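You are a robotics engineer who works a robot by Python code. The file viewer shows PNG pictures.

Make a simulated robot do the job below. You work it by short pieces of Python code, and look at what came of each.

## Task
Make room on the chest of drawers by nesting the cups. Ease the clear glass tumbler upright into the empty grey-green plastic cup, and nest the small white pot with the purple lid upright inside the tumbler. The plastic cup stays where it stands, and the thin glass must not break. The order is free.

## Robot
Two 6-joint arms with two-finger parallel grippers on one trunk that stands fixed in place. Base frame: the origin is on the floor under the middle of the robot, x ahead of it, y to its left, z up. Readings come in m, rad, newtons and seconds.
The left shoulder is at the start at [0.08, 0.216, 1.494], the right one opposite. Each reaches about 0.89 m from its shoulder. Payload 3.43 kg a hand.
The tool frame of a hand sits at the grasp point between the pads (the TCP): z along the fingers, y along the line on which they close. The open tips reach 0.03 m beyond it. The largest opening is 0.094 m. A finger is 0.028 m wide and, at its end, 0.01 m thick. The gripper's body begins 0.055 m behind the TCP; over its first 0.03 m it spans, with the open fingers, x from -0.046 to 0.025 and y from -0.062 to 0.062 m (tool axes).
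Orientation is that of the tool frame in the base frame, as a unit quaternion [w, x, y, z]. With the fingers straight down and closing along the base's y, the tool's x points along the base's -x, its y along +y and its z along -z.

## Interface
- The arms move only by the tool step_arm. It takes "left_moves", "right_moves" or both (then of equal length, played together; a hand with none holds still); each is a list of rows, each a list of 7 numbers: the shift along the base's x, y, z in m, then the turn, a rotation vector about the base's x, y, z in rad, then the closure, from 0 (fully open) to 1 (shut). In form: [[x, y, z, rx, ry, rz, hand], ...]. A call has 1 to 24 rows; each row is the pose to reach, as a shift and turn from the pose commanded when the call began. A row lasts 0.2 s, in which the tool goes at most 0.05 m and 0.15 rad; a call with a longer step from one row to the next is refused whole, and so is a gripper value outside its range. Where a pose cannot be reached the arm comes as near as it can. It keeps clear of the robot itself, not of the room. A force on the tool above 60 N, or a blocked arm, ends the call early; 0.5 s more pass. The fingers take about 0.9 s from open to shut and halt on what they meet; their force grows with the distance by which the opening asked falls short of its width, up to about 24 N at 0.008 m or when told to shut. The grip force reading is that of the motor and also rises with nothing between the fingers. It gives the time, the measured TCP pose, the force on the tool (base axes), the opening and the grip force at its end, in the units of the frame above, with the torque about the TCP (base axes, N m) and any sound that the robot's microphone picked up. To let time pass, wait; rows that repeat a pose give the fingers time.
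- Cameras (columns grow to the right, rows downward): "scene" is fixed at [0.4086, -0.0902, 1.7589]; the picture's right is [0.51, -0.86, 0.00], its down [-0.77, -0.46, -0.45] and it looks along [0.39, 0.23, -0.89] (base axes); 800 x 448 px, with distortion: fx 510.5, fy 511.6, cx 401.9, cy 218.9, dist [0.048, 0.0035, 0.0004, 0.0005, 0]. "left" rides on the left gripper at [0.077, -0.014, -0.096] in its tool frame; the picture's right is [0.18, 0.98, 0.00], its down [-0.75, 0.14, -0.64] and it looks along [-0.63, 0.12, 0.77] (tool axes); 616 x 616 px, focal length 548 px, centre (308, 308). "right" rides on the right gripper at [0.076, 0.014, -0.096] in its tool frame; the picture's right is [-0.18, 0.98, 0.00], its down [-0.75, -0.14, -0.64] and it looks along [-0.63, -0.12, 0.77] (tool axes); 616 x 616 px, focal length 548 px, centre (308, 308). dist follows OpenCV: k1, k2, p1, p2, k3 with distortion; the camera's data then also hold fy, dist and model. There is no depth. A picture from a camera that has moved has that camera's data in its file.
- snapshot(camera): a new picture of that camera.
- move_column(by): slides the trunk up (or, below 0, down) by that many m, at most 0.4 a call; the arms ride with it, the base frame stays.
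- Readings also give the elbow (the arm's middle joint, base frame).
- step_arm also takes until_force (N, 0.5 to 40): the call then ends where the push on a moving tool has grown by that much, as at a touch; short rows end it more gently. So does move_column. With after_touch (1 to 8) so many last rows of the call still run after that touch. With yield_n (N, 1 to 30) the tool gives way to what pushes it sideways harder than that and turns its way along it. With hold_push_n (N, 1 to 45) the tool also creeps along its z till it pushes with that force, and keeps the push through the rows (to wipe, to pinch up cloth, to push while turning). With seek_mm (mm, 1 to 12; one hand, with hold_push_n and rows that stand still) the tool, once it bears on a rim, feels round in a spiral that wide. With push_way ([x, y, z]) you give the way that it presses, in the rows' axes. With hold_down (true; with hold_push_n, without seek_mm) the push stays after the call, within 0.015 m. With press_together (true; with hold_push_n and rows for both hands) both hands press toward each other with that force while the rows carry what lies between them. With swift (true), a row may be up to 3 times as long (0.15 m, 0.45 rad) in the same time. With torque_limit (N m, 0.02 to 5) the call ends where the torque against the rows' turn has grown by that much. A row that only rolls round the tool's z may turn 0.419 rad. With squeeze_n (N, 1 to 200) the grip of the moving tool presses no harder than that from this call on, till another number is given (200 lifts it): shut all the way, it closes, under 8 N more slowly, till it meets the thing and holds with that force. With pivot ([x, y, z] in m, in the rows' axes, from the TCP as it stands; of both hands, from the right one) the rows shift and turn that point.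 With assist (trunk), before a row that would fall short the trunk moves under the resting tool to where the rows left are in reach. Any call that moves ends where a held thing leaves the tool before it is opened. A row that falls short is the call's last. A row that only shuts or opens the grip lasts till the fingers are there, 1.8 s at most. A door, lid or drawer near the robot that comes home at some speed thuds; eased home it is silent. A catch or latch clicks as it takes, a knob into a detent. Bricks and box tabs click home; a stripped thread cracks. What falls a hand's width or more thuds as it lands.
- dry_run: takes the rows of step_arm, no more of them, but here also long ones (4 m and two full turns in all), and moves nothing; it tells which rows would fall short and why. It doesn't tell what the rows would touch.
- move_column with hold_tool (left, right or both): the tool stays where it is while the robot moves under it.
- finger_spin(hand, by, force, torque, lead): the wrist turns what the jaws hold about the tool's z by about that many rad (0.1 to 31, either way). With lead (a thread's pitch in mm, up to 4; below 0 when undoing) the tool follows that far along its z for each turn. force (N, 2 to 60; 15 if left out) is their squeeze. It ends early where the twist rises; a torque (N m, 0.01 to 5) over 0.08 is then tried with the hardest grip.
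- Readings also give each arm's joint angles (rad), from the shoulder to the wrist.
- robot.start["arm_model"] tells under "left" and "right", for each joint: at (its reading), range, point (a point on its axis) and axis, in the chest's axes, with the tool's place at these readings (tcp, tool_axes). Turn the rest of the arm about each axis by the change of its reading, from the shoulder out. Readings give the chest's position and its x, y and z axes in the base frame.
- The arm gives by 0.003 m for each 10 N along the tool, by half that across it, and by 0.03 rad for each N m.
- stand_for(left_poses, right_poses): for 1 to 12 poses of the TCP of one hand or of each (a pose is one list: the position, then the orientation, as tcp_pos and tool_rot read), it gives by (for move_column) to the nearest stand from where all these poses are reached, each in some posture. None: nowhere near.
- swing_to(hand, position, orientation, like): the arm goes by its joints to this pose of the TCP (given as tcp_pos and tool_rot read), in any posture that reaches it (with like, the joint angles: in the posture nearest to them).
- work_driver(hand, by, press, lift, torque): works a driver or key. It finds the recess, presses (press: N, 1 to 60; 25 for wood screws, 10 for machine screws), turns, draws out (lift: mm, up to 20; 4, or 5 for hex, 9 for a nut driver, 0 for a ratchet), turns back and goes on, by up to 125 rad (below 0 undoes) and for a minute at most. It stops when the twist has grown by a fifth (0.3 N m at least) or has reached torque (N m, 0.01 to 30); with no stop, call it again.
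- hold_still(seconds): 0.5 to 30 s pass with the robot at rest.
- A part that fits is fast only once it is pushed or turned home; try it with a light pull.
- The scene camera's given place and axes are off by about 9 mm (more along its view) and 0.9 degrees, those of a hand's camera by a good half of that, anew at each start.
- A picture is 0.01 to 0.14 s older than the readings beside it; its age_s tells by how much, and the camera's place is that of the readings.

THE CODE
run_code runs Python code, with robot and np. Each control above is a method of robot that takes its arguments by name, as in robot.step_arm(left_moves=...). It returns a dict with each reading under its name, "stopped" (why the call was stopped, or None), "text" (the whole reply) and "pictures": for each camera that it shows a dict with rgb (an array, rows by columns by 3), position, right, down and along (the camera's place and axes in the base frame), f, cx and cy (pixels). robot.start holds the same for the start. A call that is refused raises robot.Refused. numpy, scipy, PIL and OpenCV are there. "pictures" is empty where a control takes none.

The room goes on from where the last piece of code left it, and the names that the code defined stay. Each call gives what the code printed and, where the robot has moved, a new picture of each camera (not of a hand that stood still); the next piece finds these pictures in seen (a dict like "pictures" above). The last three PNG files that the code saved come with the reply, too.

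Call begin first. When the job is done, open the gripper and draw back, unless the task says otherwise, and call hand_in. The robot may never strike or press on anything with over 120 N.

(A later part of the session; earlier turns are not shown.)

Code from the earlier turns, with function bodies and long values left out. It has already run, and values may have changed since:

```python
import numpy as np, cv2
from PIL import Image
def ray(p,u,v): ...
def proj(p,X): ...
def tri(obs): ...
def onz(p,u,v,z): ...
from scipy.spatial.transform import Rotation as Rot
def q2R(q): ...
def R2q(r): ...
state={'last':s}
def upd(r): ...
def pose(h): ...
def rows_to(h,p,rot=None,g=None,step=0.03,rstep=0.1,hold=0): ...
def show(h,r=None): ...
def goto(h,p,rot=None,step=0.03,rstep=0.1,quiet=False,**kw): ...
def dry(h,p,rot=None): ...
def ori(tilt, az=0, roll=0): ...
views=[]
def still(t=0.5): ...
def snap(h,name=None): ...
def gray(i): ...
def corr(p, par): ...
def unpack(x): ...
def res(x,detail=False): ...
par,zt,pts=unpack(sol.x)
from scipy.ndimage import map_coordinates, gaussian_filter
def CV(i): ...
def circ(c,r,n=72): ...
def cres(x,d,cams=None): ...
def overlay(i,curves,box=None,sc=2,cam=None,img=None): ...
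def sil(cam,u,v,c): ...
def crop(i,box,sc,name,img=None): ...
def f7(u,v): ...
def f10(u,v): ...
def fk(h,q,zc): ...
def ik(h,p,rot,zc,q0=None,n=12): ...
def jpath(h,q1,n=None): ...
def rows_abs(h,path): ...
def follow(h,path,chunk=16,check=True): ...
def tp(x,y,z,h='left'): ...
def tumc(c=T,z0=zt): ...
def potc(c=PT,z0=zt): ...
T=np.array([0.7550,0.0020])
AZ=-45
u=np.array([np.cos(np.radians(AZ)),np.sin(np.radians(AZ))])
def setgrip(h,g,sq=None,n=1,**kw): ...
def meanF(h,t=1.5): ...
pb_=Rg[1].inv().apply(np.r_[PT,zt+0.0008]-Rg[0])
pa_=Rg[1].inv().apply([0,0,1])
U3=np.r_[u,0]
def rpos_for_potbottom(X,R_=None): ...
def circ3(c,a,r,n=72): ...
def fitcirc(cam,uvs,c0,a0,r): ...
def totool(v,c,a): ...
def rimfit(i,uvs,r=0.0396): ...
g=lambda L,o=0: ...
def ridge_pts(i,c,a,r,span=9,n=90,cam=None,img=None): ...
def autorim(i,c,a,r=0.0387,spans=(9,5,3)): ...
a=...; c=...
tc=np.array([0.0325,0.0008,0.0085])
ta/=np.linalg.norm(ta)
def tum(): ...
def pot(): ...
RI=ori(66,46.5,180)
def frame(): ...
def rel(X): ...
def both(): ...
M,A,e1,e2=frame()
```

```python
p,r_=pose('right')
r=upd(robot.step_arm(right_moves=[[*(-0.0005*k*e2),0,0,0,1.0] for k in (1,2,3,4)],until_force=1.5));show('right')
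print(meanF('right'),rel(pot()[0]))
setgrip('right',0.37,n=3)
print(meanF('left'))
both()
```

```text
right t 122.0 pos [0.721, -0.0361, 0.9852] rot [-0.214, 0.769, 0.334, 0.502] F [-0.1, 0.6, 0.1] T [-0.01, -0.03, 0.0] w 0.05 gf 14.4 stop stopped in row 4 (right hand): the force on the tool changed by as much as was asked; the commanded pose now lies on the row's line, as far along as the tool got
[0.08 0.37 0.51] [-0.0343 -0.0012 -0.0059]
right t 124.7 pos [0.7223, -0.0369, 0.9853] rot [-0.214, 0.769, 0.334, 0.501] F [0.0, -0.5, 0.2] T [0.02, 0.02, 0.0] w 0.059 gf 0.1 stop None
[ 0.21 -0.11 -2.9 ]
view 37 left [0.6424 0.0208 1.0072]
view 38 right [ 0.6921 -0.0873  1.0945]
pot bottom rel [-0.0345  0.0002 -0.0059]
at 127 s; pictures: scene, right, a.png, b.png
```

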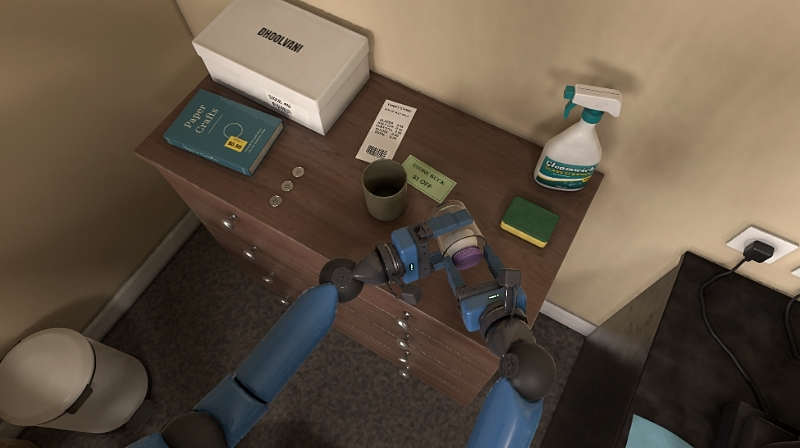

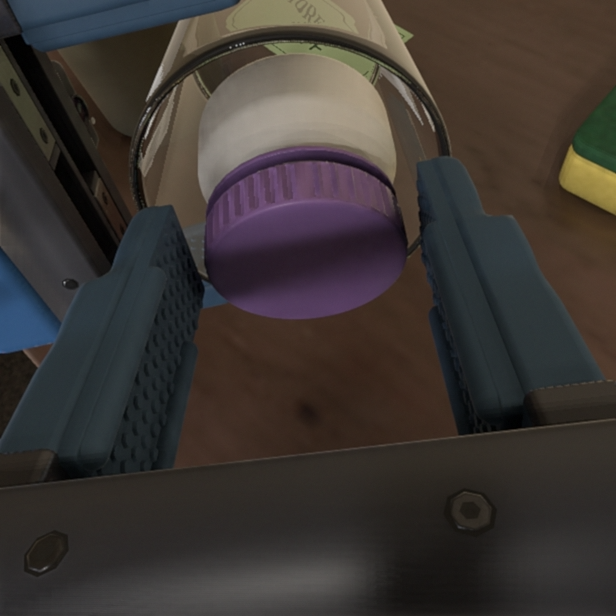

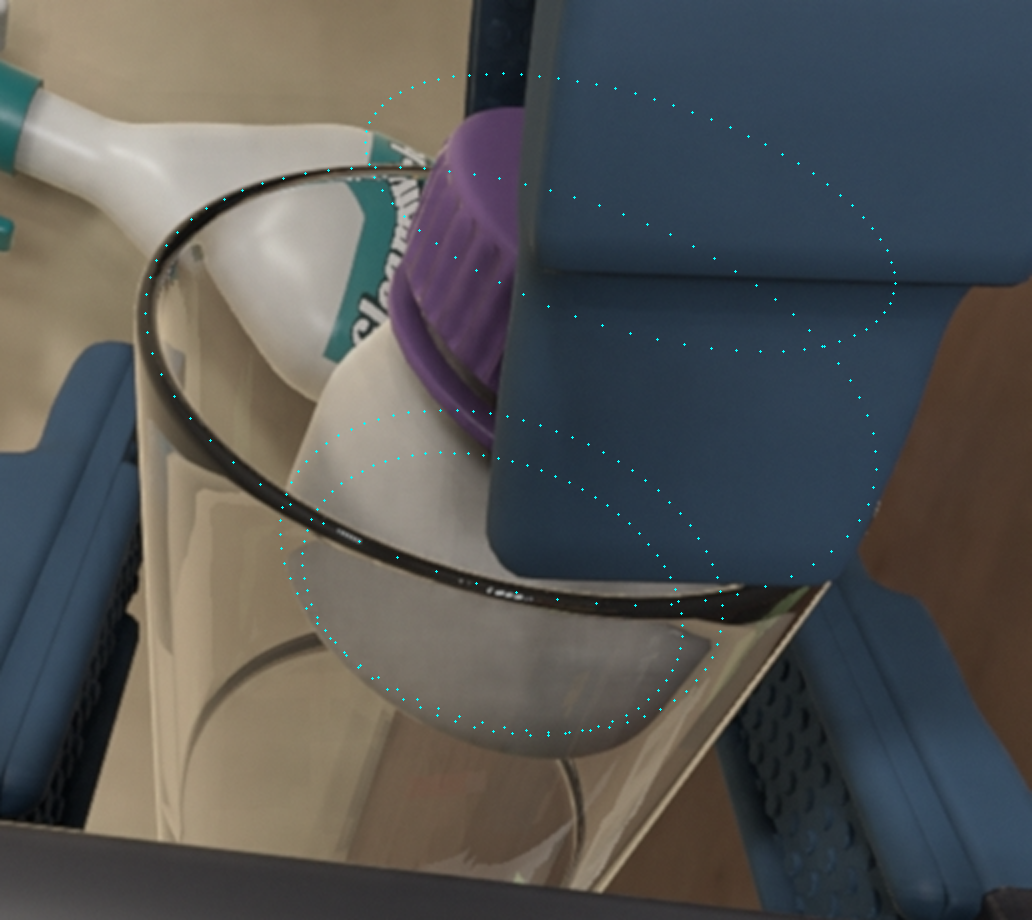

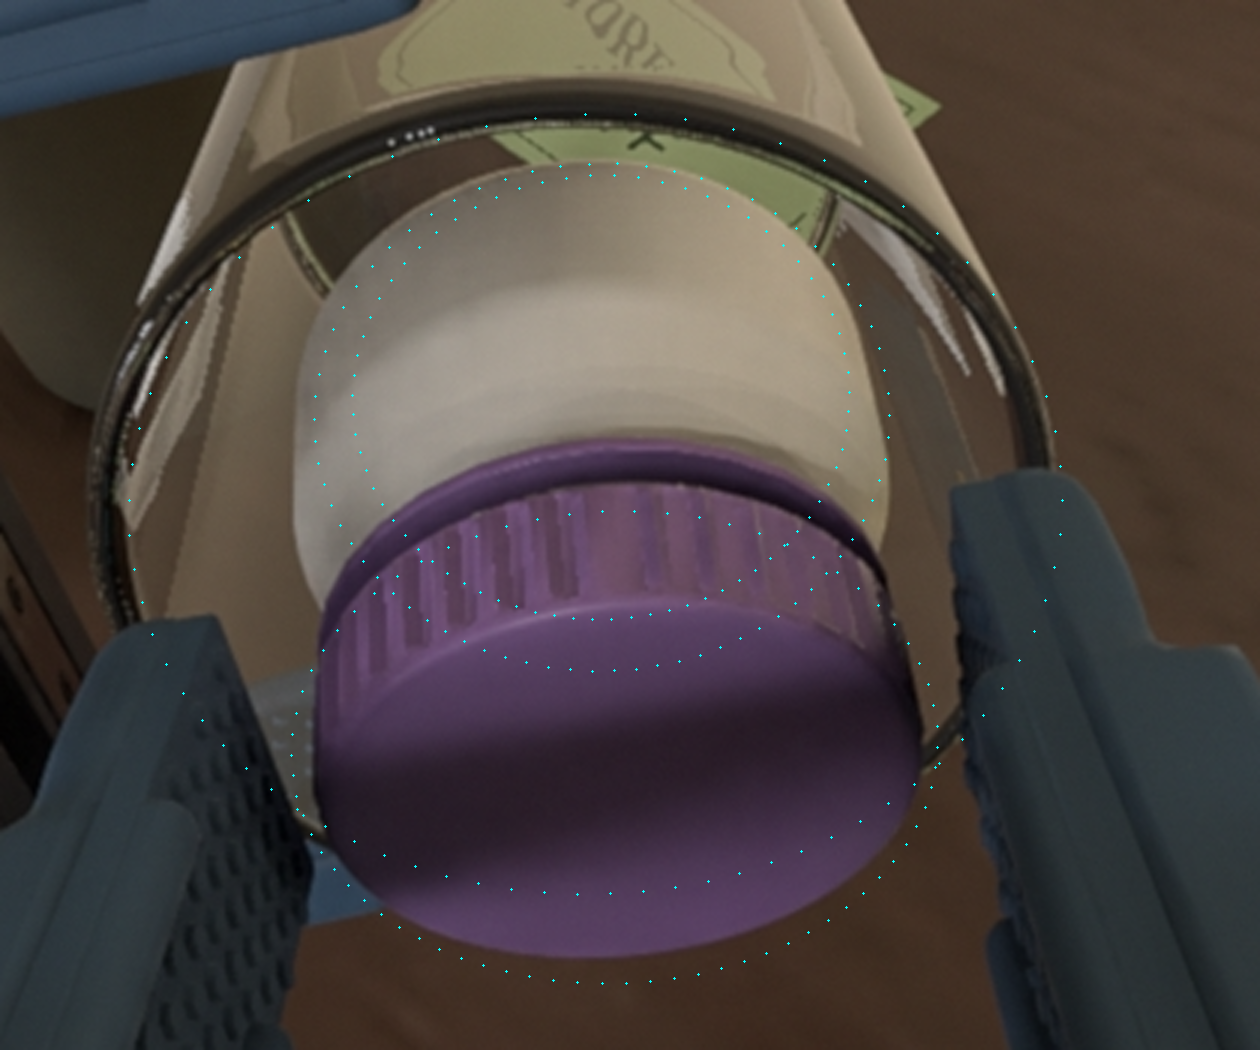

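```python
p,r_=pose('right')
goto('right',p+0.026*A,step=0.005)
setgrip('right',1.0,14,n=2)
RPU=ori(73,47,180)
def rtip(X,R_): return X-R_.apply([0,0,0.03])
M,A,e1,e2=frame()
goto('right',rtip(M+0.03*A-0.007*e2,RPU),RPU,step=0.005,rstep=0.05)
still();print(rel(tp(0,0,0.03,'right')))
dry('right',rtip(M-0.036*A-0.005*e2,RPU),RPU)
both()
```

```text
right t 128.6 pos [0.7053, -0.0547, 0.9933] rot [-0.214, 0.77, 0.334, 0.5] F [-0.1, 0.1, -0.3] T [0.01, -0.01, -0.05] w 0.059 gf 0.1 stop None
right t 131.4 pos [0.7048, -0.0543, 0.9931] rot [-0.215, 0.77, 0.332, 0.502] F [0.2, -1.0, 0.7] T [-0.01, 0.01, 0.01] w 0.0001 gf 18.9 stop None
right t 132.5 pos [0.7046, -0.0566, 0.9846] rot [-0.234, 0.74, 0.321, 0.543] F [0.0, -0.5, 0.0] T [0.0, 0.02, 0.0] w 0.0001 gf 19.0 stop None
[ 0.0311 -0.0003 -0.0108]
every row is in reach
view 39 left [0.6424 0.0207 1.0072]
view 40 right [ 0.6697 -0.1159  1.0888]
pot bottom rel [-0.0092  0.0004 -0.0052]
at 134 s; pictures: scene, right, a.png, b.png
```

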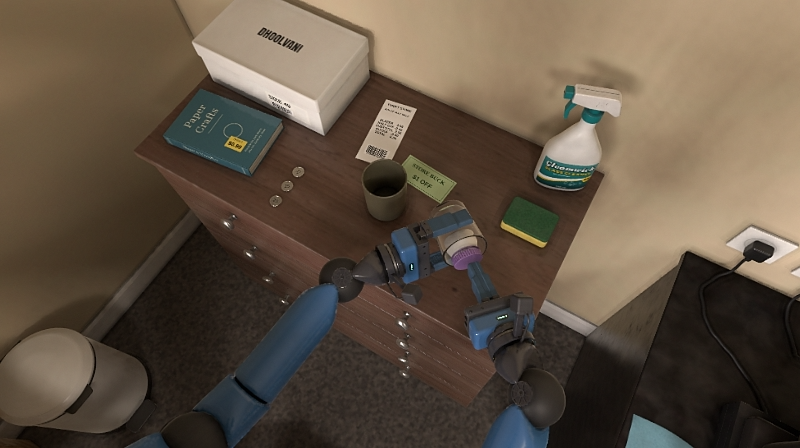

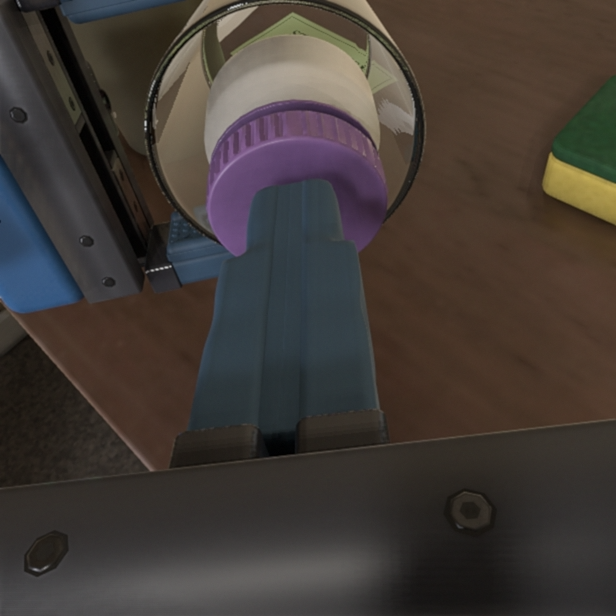

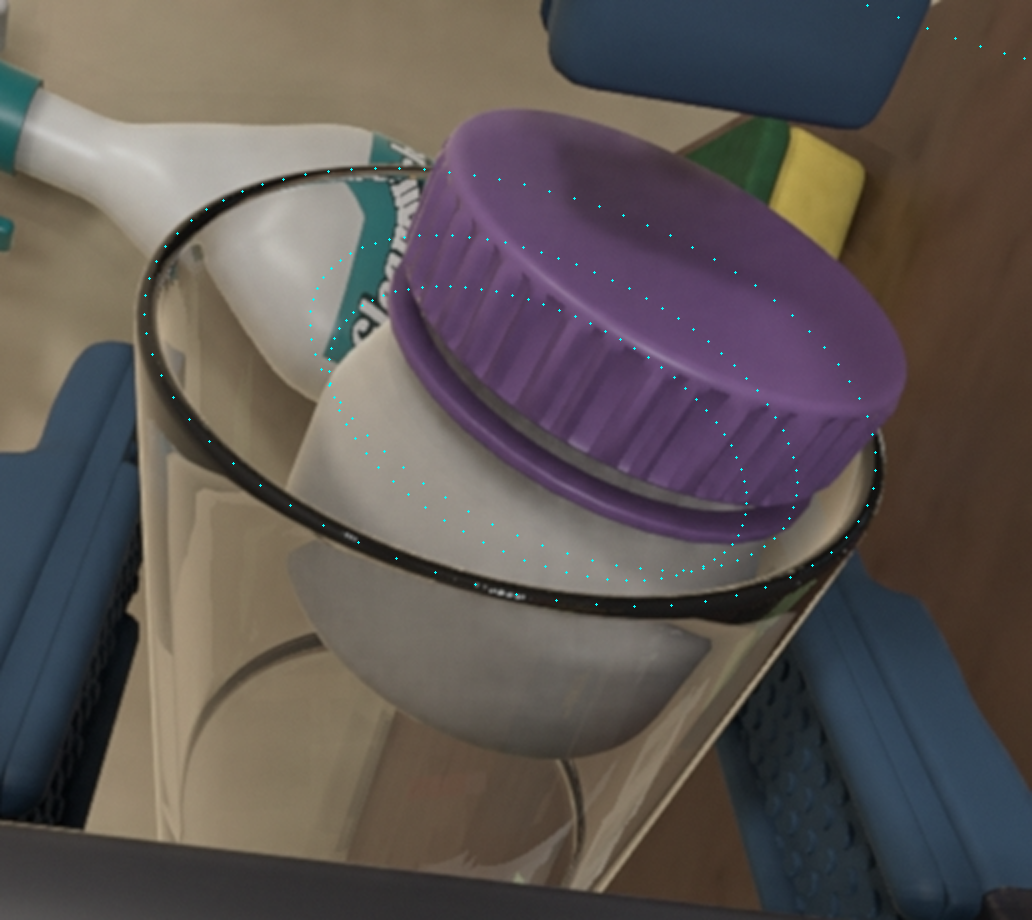

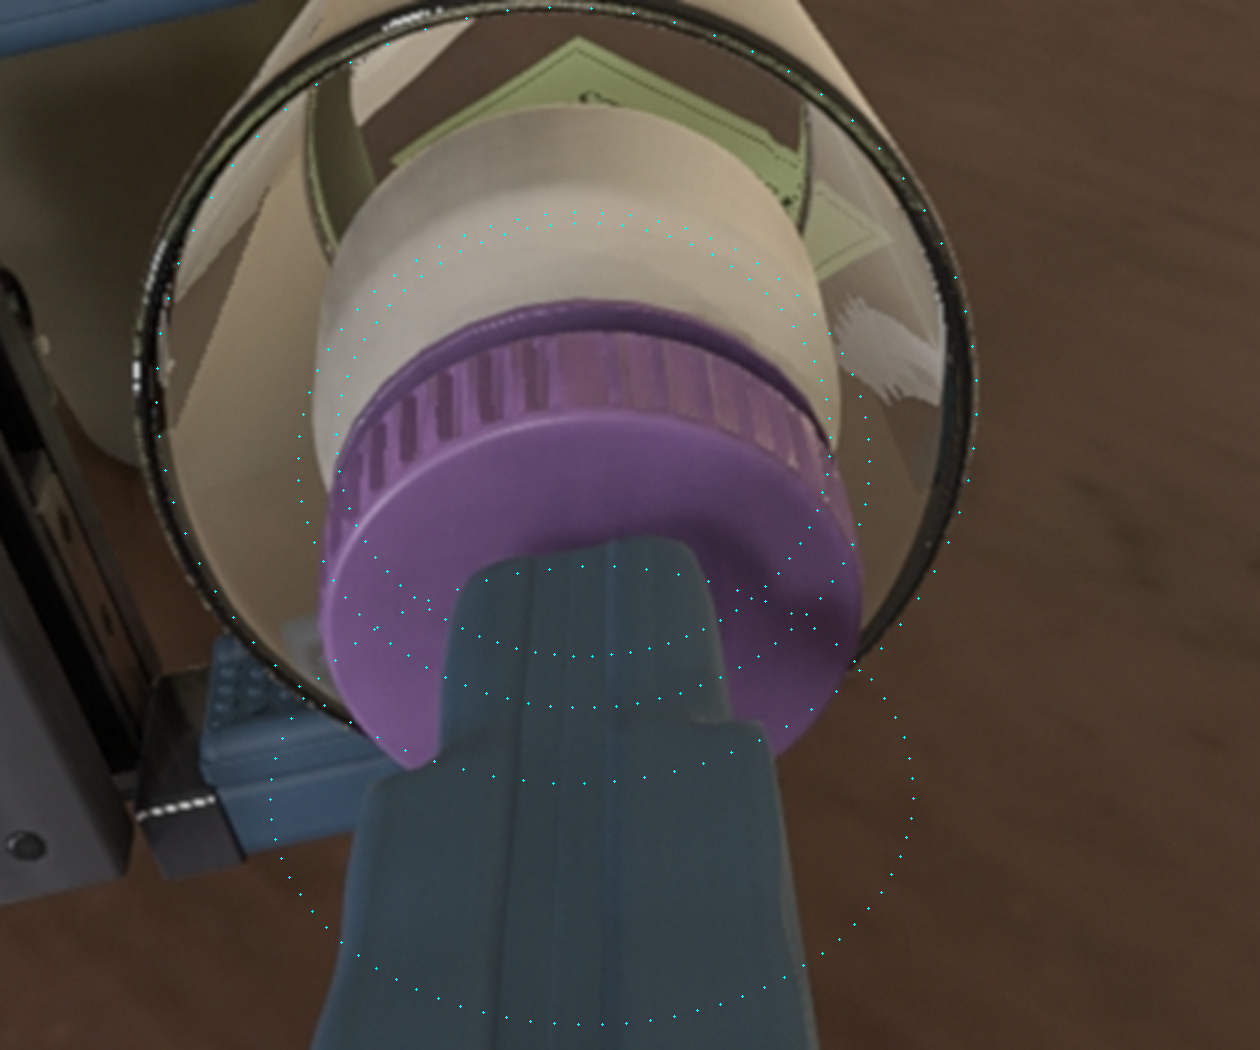

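```python
goto('right',rtip(M+0.027*A-0.006*e2,RPU),RPU,step=0.005,rstep=0.05)
still();print(rel(tp(0,0,0.03,'right')))
goto('right',rtip(M+0.002*A-0.006*e2,RPU),RPU,step=0.002,until_force=2.5)
print(meanF('right'),rel(tp(0,0,0.03,'right')))
def both():
    pl=snap('left');il=len(views)-1;pr=snap('right');ir=len(views)-1
    M,A=tum()
    cur=[circ3(M,A,0.0387)]
    Image.fromarray(overlay(il,cur,(100,0,616,460),2)).save('a.png')
both()
```

```text
right t 134.8 pos [0.7105, -0.0519, 0.9894] rot [-0.242, 0.736, 0.32, 0.546] F [-0.1, -0.7, -0.4] T [0.01, -0.02, -0.03] w 0.0001 gf 18.6 stop None
[ 0.0252  0.0005 -0.0044]
right t 137.9 pos [0.7243, -0.0368, 0.9817] rot [-0.235, 0.738, 0.319, 0.546] F [0.2, -0.1, -0.4] T [-0.02, -0.03, 0.03] w 0.0001 gf 18.6 stop None
[-0.13  0.04  0.12] [ 0.0038  0.0009 -0.0062]
view 41 left [0.6424 0.0208 1.0072]
view 42 right [ 0.6876 -0.0968  1.0837]
at 140 s; pictures: scene, right, a.png
```

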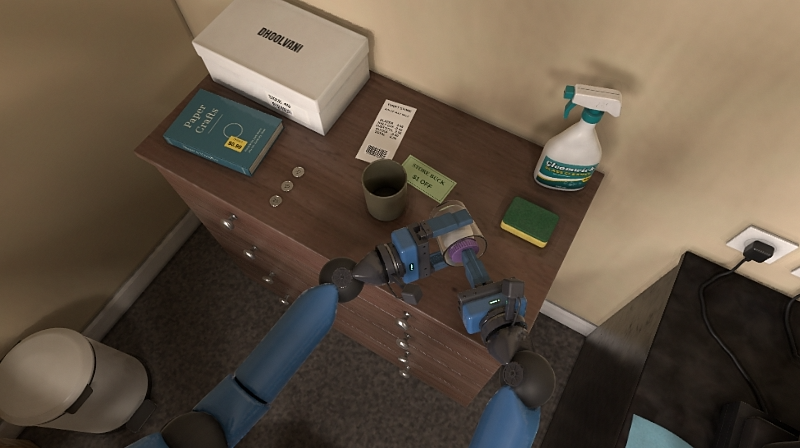

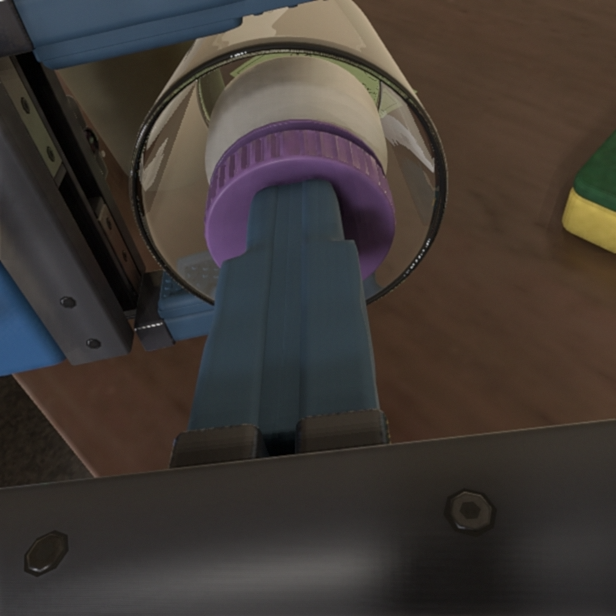

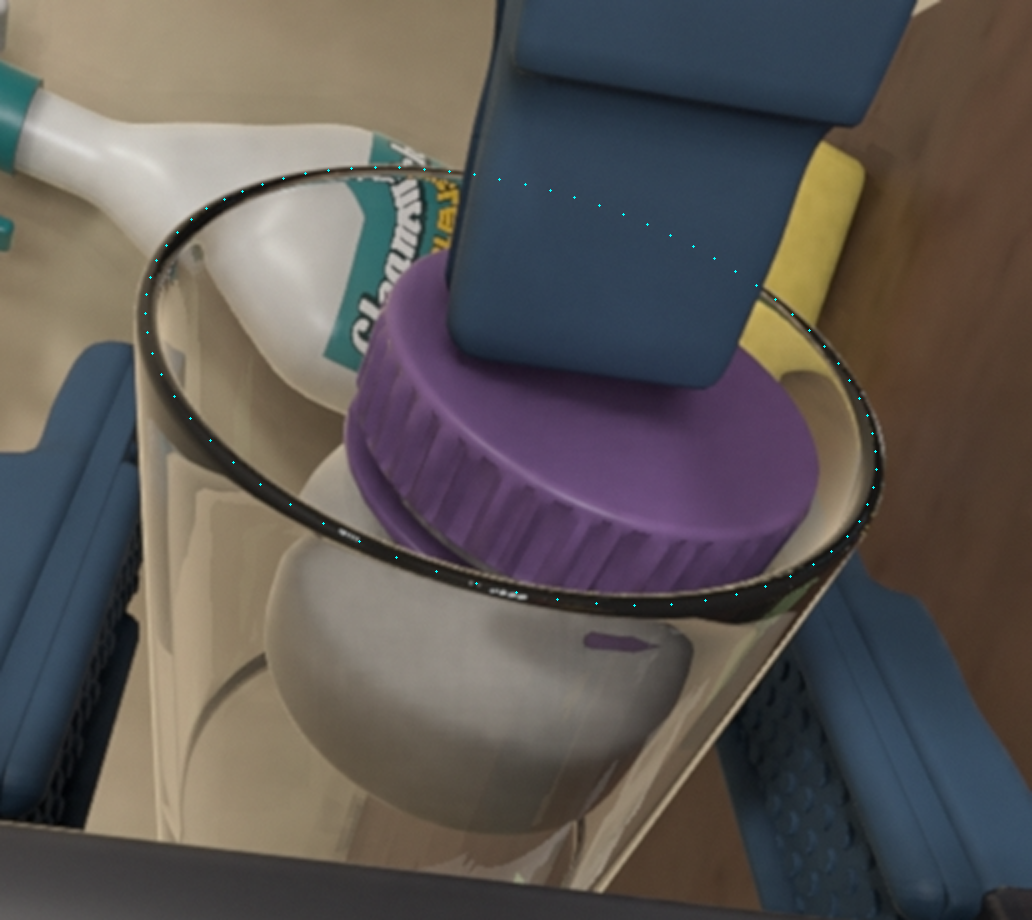

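```python
goto('right',rtip(M-0.018*A-0.005*e2,RPU),RPU,step=0.002,until_force=2.5)
print(meanF('right',0.6),rel(tp(0,0,0.03,'right')))
if True:
    d=-A+0.05*e2
    r=upd(robot.step_arm(right_moves=[[*(0.001*k*d),0,0,0,1.0] for k in range(1,18)],until_force=1.5));show('right')
    print(meanF('right'),meanF('left',0.5),rel(tp(0,0,0.03,'right')))
both()
```

```text
right t 143.1 pos [0.7392, -0.0198, 0.9776] rot [-0.238, 0.736, 0.323, 0.545] F [-0.7, -0.1, 0.6] T [0.03, 0.02, 0.0] w 0.0001 gf 18.5 stop None
[ 0.09 -0.2   0.19] [-0.0196  0.0004 -0.0037]
right t 145.6 pos [0.7416, -0.0177, 0.9778] rot [-0.238, 0.736, 0.323, 0.545] F [0.7, 0.1, 0.1] T [0.02, -0.01, 0.01] w 0.0001 gf 18.7 stop stopped in row 7 (right hand): the force on the tool changed by as much as was asked; the commanded pose now lies on the row's line, as far along as the tool got
[-0.06  0.08  0.3 ] [ 0.14  0.26 -2.98] [-0.023   0.0004 -0.0026]
view 43 left [0.6415 0.0214 1.0062]
view 44 right [ 0.7043 -0.0777  1.0798]
at 149 s; pictures: scene, right, a.png
```

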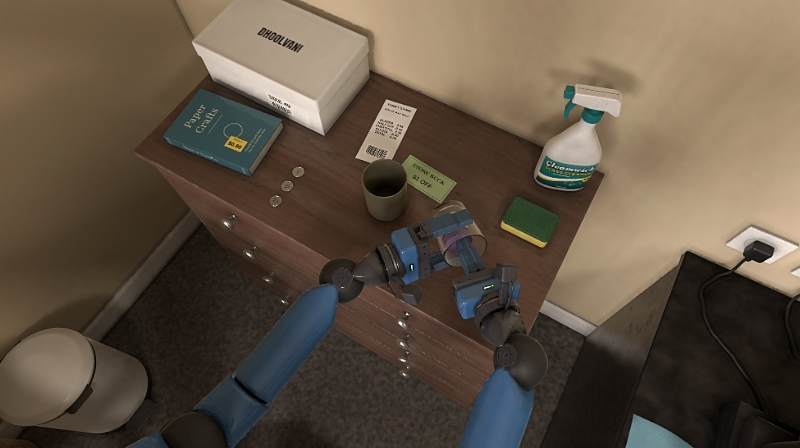

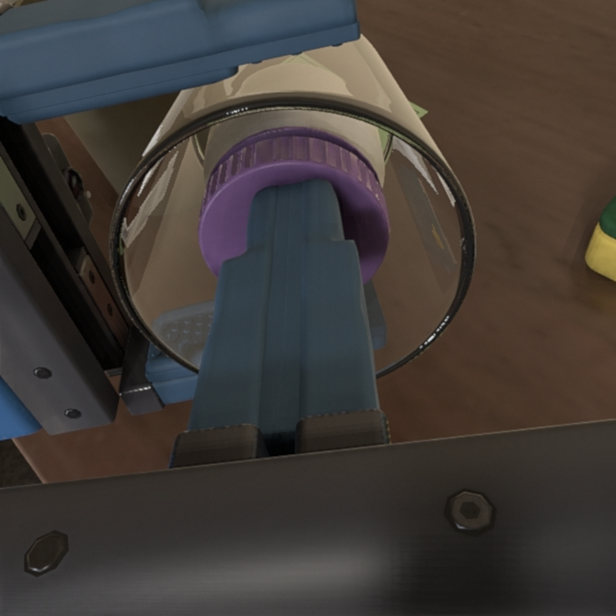

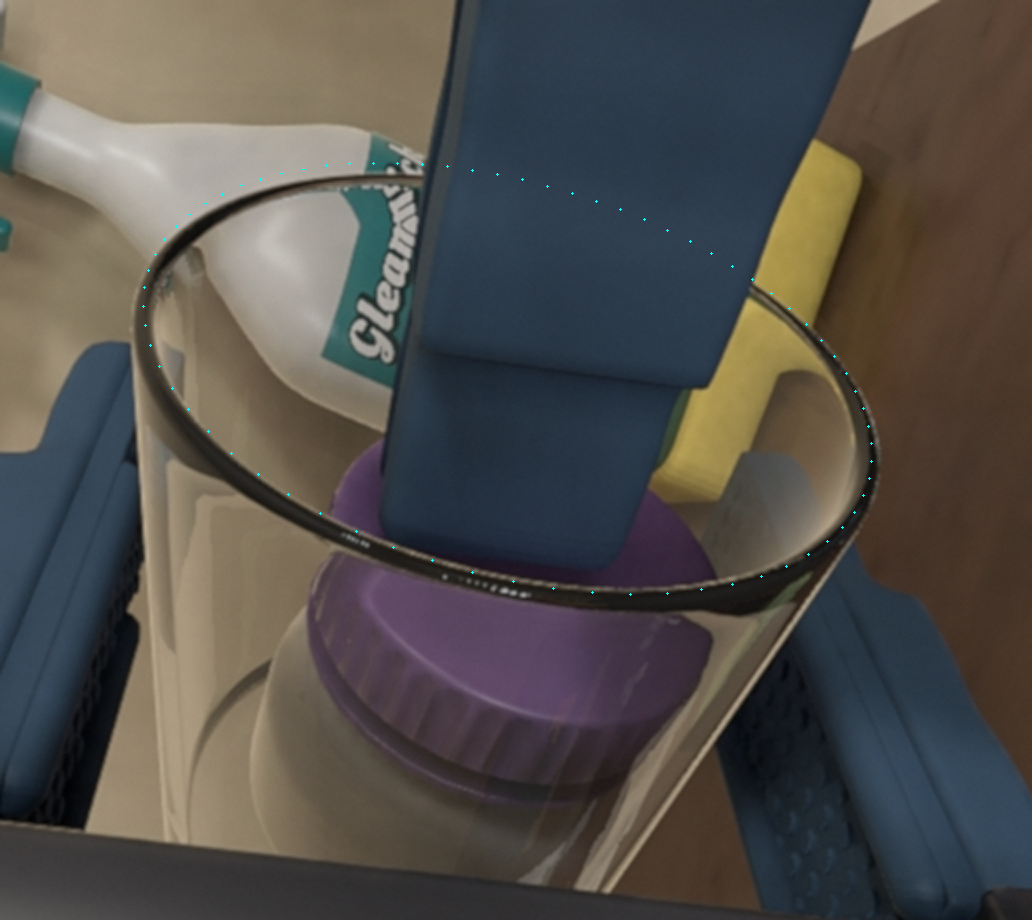

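```python
c,a,n,e=autorim(43,*tum());print(c,a,n,e,totool(views[43],c,a))
c2,a2,n,e=autorim(44,*tum());print(c2,a2,n,e)
crop(44,(100,60,500,400),3,'b.png')
# floor ring from the earlier views
for i,uvs in ((18,[(140+420/3,615/3),(140+690/3,770/3),(140+600/3,660/3),(140+300/3,650/3)]),(17,[(140+385/3,80+552/3),(140+595/3,80+690/3),(140+500/3,80+585/3),(140+280/3,80+585/3)]),(7,[(100+770/3,130+457/3),(100+640/3,130+415/3),(100+930/3,130+400/3)]),(6,[(240+480/5,70+672/5),(240+300/5,70+620/5),(240+700/5,70+595/5)])):
    for z in (0.006,0.010,0.014):
        print(i,z,[round(float(np.linalg.norm(onz(CV(i),*w,zt+z)[:2]-T)),4) for w in uvs])
```

```text
[ 0.7468 -0.0108  0.9773] [-0.6411 -0.7147  0.2796] 67 0.7472198785817497 (array([0.0312, 0.0008, 0.0081]), array([ 0.9957, -0.0207, -0.0903]))
[ 0.747  -0.0099  0.9781] [-0.6243 -0.7155  0.3136] 69 0.7896475433156458
18 0.006 [0.0398, 0.0358, 0.0406, 0.0364]
18 0.01 [0.0346, 0.033, 0.0355, 0.0331]
18 0.014 [0.0295, 0.0309, 0.0304, 0.0302]
17 0.006 [0.04, 0.0357, 0.0388, 0.0362]
17 0.01 [0.0358, 0.0335, 0.0346, 0.0333]
17 0.014 [0.0315, 0.0318, 0.0304, 0.0306]
7 0.006 [0.0367, 0.0338, 0.0364]
7 0.01 [0.0323, 0.0311, 0.033]
7 0.014 [0.0279, 0.0286, 0.0299]
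6 0.006 [0.0361, 0.0368, 0.0364]
6 0.01 [0.0339, 0.0351, 0.0346]
6 0.014 [0.0317, 0.0335, 0.0327]
at 149 s; pictures: b.png
```

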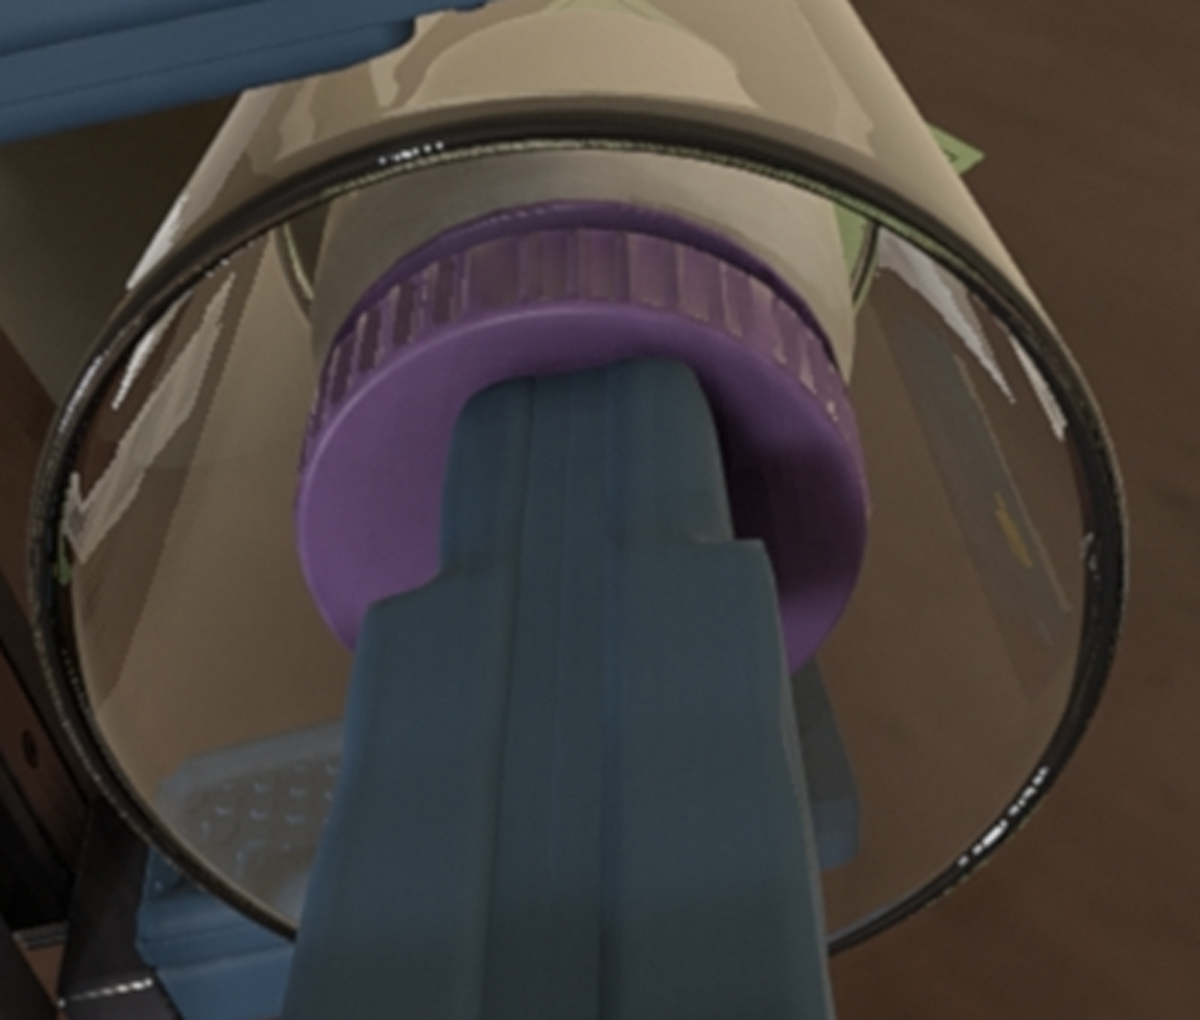

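```python
p,r_=pose('right')
goto('right',p+0.06*A-0.002*e2,step=0.008)
p,r_=pose('right')
goto('right',p+0.07*A+[0,-0.03,0.02],step=0.02)
both()
```

```text
right t 150.6 pos [0.7012, -0.0607, 0.9907] rot [-0.237, 0.736, 0.322, 0.545] F [-0.7, -0.2, 0.1] T [-0.02, 0.0, 0.0] w 0.0001 gf 18.9 stop None
right t 152.1 pos [0.6541, -0.1391, 1.0293] rot [-0.238, 0.736, 0.322, 0.545] F [-0.1, -0.3, -0.1] T [0.04, -0.01, -0.02] w 0.0001 gf 18.7 stop None
view 45 left [0.6413 0.0218 1.0061]
view 46 right [ 0.6177 -0.1999  1.1314]
at 153 s; pictures: scene, right, a.png
```

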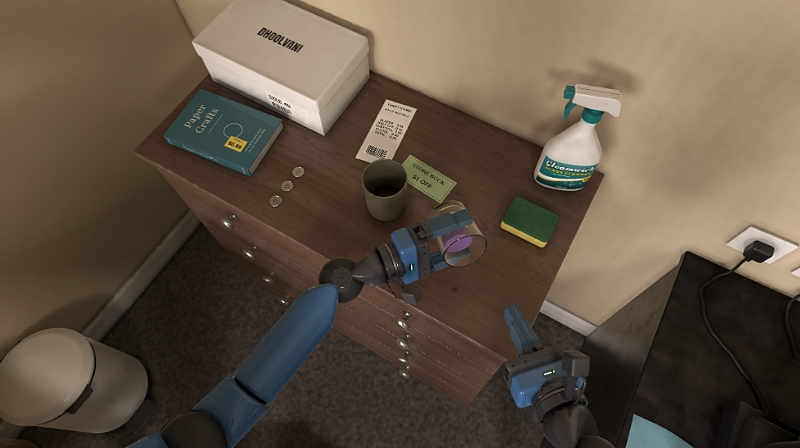

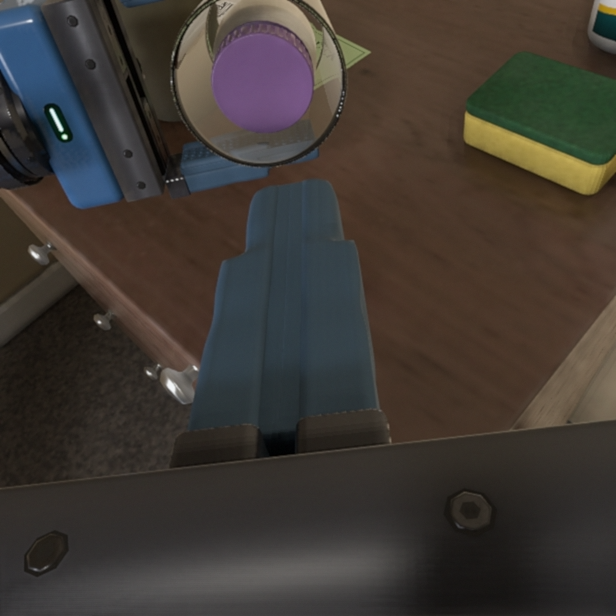

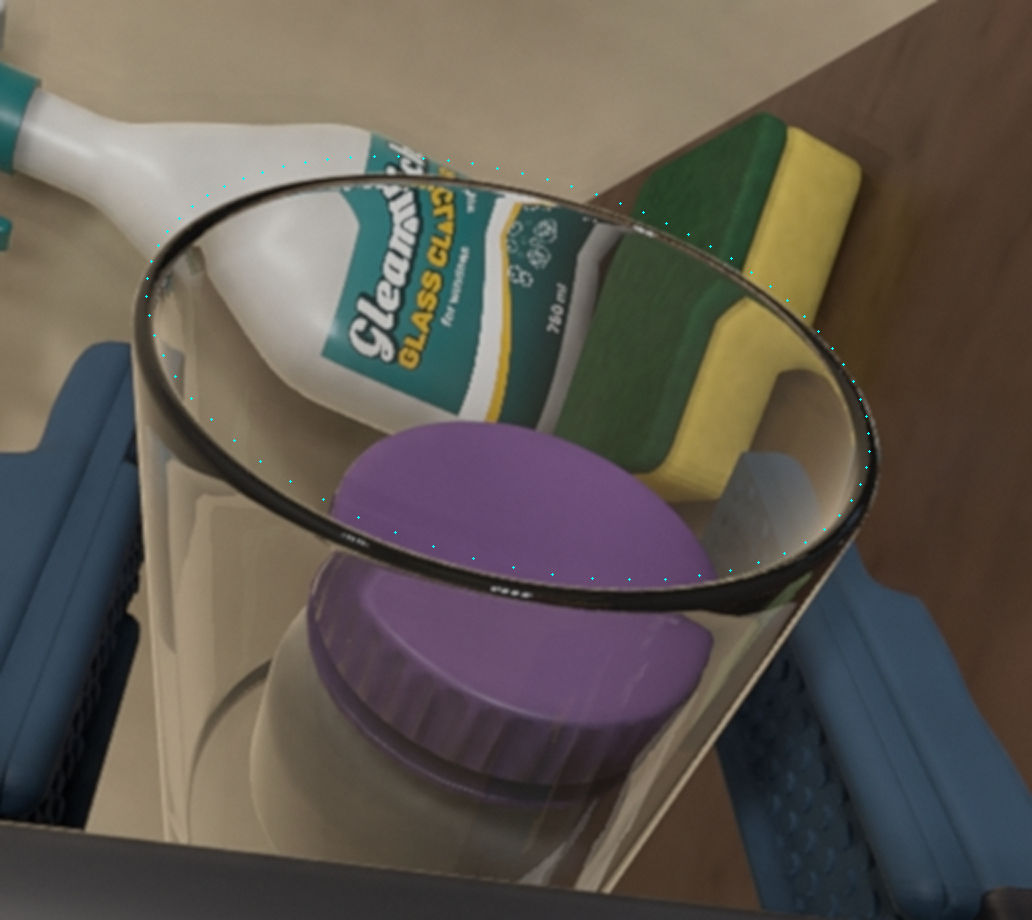

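```python
tc=np.array([0.0313,0.0008,0.0081]);ta=np.array([0.9957,-0.004,-0.092]);ta/=np.linalg.norm(ta)
assert rel(tp(0,0,0.03,'right'))[0]>0.08
p,r_=pose('left')
RU=ori(90-np.degrees(np.arcsin(0.092)),AZ,180);print(RU.apply(ta))
goto('left',p,Rot.from_rotvec(U3*np.radians(38))*RU,rstep=0.035)
pa=snap('left','b.png')
goto('left',p,RU,rstep=0.04)
pb=snap('left');ib=len(views)-1
c,a,n,e=autorim(ib,*tum());print(c,a,n,e,totool(views[ib],c,a))
print(meanF('left'))
```

```text
[0.0028 0.0028 1.    ]
left t 157.1 pos [0.7596, 0.0172, 0.9704] rot [0.021, 0.561, -0.47, 0.682] F [-0.5, 0.6, -3.0] T [0.01, 0.05, -0.04] w 0.0793 gf 6.0 stop None
view 47 left [0.6671 0.0532 1.0438]
left t 161.2 pos [0.7586, 0.0181, 0.9698] rot [0.26, 0.682, -0.283, 0.622] F [-1.0, 0.2, -3.2] T [0.03, 0.02, -0.01] w 0.0793 gf 5.8 stop None
view 48 left [0.7078 0.0918 1.0537]
[0.7674 0.0118 1.0022] [0.0523 0.0156 0.9985] 55 0.3707117940883585 (array([ 0.0332, -0.0017,  0.0076]), array([ 0.9967, -0.0463, -0.0667]))
[-0.07  0.01 -3.  ]
at 163 s; pictures: scene, left, b.png
```

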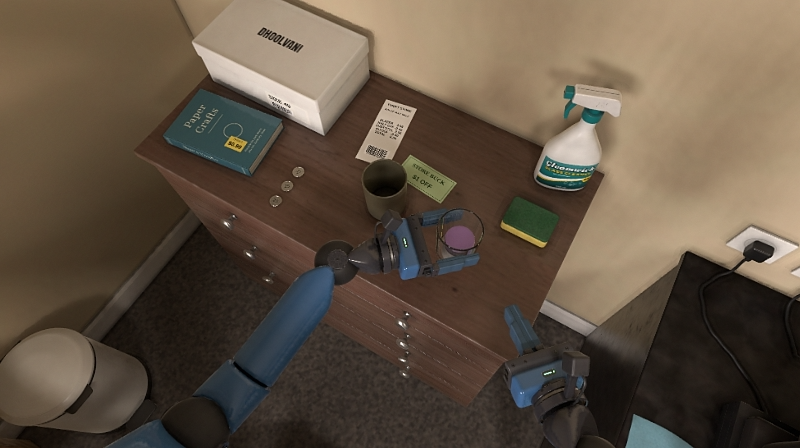

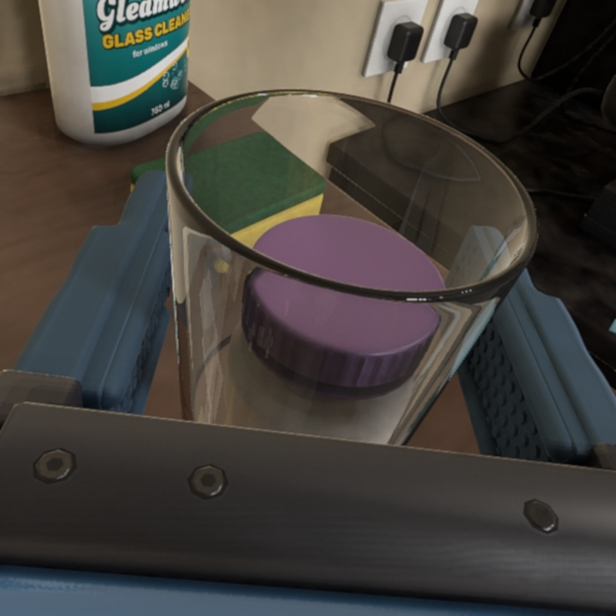

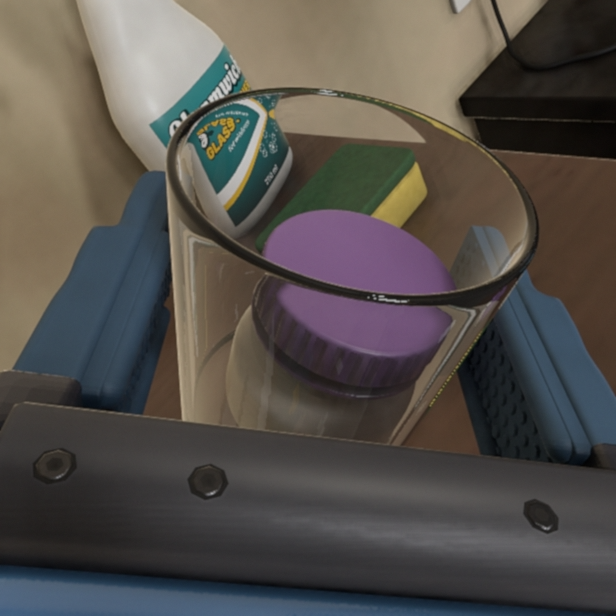

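```python
tc=np.array([0.032,0.0,0.0078]);ta=np.array([0.997,-0.01,-0.07]);ta/=np.linalg.norm(ta)
RU=ori(86,AZ,180)
goto('left',[0.750,0.012,0.925],RU,step=0.006,until_force=4)
print(meanF('left',0.6))
r=upd(robot.step_arm(left_moves=[[0,0,-0.001*k,0,0,0,1.0] for k in range(1,13)],until_force=2.0));show('left')
print(meanF('left'))
pb=snap('left');ib=len(views)-1
c,a,n,e=autorim(ib,*tum());print(c,a,n,e,totool(views[ib],c,a))
```

```text
left t 165.8 pos [0.749, 0.0126, 0.9262] rot [0.261, 0.675, -0.28, 0.631] F [-0.9, 0.3, -2.6] T [0.01, 0.05, -0.02] w 0.0793 gf 5.9 stop None
[-0.05  0.14 -2.76]
left t 168.9 pos [0.7489, 0.0118, 0.9185] rot [0.261, 0.675, -0.28, 0.631] F [0.9, -0.5, -1.8] T [0.05, -0.03, -0.01] w 0.0793 gf 6.5 stop stopped in row 10 (left hand): the force on the tool changed by as much as was asked; the commanded pose now lies on the row's line, as far along as the tool got
[-0.5   0.18 -1.88]
view 49 left [0.6957 0.0863 1.0018]
[0.7574 0.0048 0.9514] [0.0231 0.0108 0.9997] 50 0.765978587514355 (array([ 0.0335, -0.0011,  0.0086]), array([ 0.9981, -0.0242, -0.0573]))
at 171 s; pictures: scene, left
```

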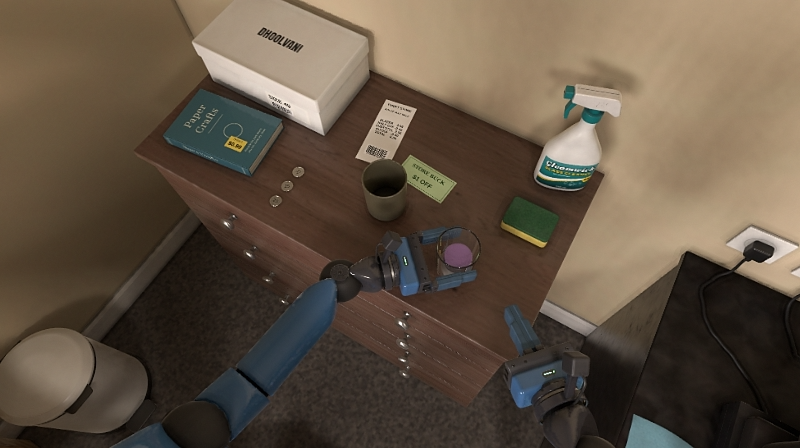

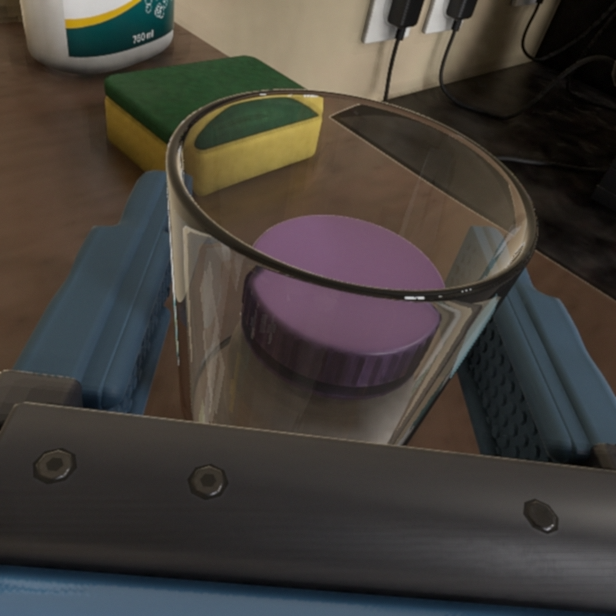

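```python
r=upd(robot.step_arm(left_moves=[[0,0,-0.0004*k,0,0,0,1.0] for k in range(1,4)],until_force=2.0));show('left')
print(meanF('left',1))
setgrip('left',0.0,n=2)
pb=snap('left');ib=len(views)-1
c,a,n,e=autorim(ib,*tum());print(c,a,n,e)
T2=c[:2].copy();zr=c[2]
```

```text
left t 172.1 pos [0.7494, 0.0117, 0.9185] rot [0.262, 0.674, -0.281, 0.631] F [0.9, 0.0, -2.0] T [0.03, 0.01, 0.0] w 0.0793 gf 6.0 stop stopped in row 3 (left hand): the force on the tool changed by as much as was asked; the commanded pose now lies on the row's line, as far along as the tool got
[ 0.33  0.09 -2.36]
left t 174.0 pos [0.7495, 0.0125, 0.9201] rot [0.262, 0.674, -0.281, 0.63] F [0.0, 0.6, -0.2] T [0.02, -0.02, 0.0] w 0.0942 gf 0.1 stop None
view 50 left [0.6958 0.0865 1.0022]
[0.756  0.0047 0.9517] [0.0169 0.0301 0.9994] 53 0.43530094027400834
at 174 s; pictures: scene, left
```

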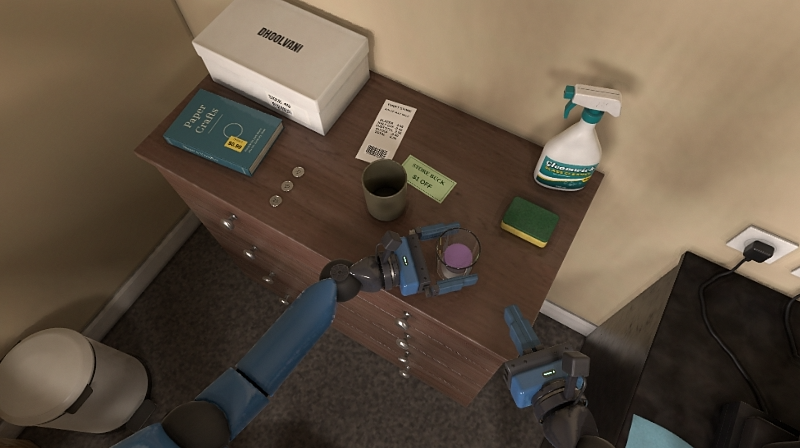

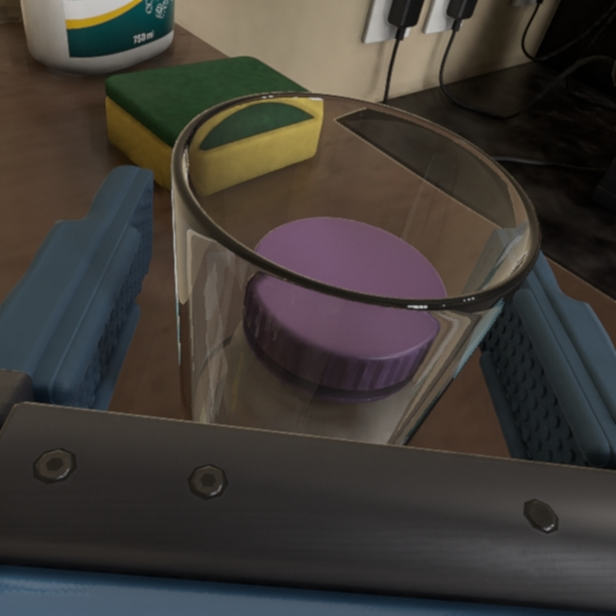

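```python
RH=ori(90,AZ,180)
goto('left',np.r_[T2-0.016*u,0.9585],RH,step=0.008,until_force=4)
goto('right',[0.665,-0.135,0.975],ori(88,56,180),step=0.02)
pl=snap('left');il=len(views)-1;show('left')
c,a,n,e=autorim(il,np.r_[T2,0.951],np.array([0,0,1.]));print(c,a,n,e,totool(views[il],c,a))
w=state['last']['left_grip_width']/2
cur=[np.array([tp(x,y,z) for x in np.linspace(-0.014,0.014,8) for y in (-w,w) for z in (0.03,)]+[tp(-0.014,y,z) for y in (-w,w) for z in np.linspace(-0.02,0.03,11)]),circ3(c,a,0.0387)]
Image.fromarray(overlay(il,cur,(60,120,616,460),2)).save('a.png')
pr=snap('right');ir=len(views)-1
Image.fromarray(overlay(ir,cur,(60,0,500,300),3)).save('b.png')
```

```text
left t 176.5 pos [0.7457, 0.0159, 0.9577] rot [0.27, 0.655, -0.267, 0.653] F [0.1, 0.6, -0.4] T [-0.01, 0.02, 0.02] w 0.0942 gf 0.2 stop None
right t 178.4 pos [0.664, -0.136, 0.9752] rot [-0.325, 0.637, 0.335, 0.613] F [0.5, 0.4, 0.2] T [-0.01, -0.02, -0.03] w 0.0001 gf 19.0 stop None
view 51 left [0.6859 0.0942 1.0338]
left t 178.9 pos [0.7452, 0.0161, 0.9581] rot [0.27, 0.655, -0.267, 0.653] F [-0.9, 0.5, -0.1] T [0.04, 0.02, 0.01] w 0.0942 gf 0.0 stop None
[0.7558 0.005  0.9502] [0.0109 0.0073 0.9999] 64 0.4915298320311294 (array([-0.0079,  0.0004,  0.0154]), array([ 1.    , -0.0079,  0.0016]))
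view 52 right [ 0.6241 -0.2213  1.0553]
at 179 s; pictures: scene, right, left, a.png, b.png
```

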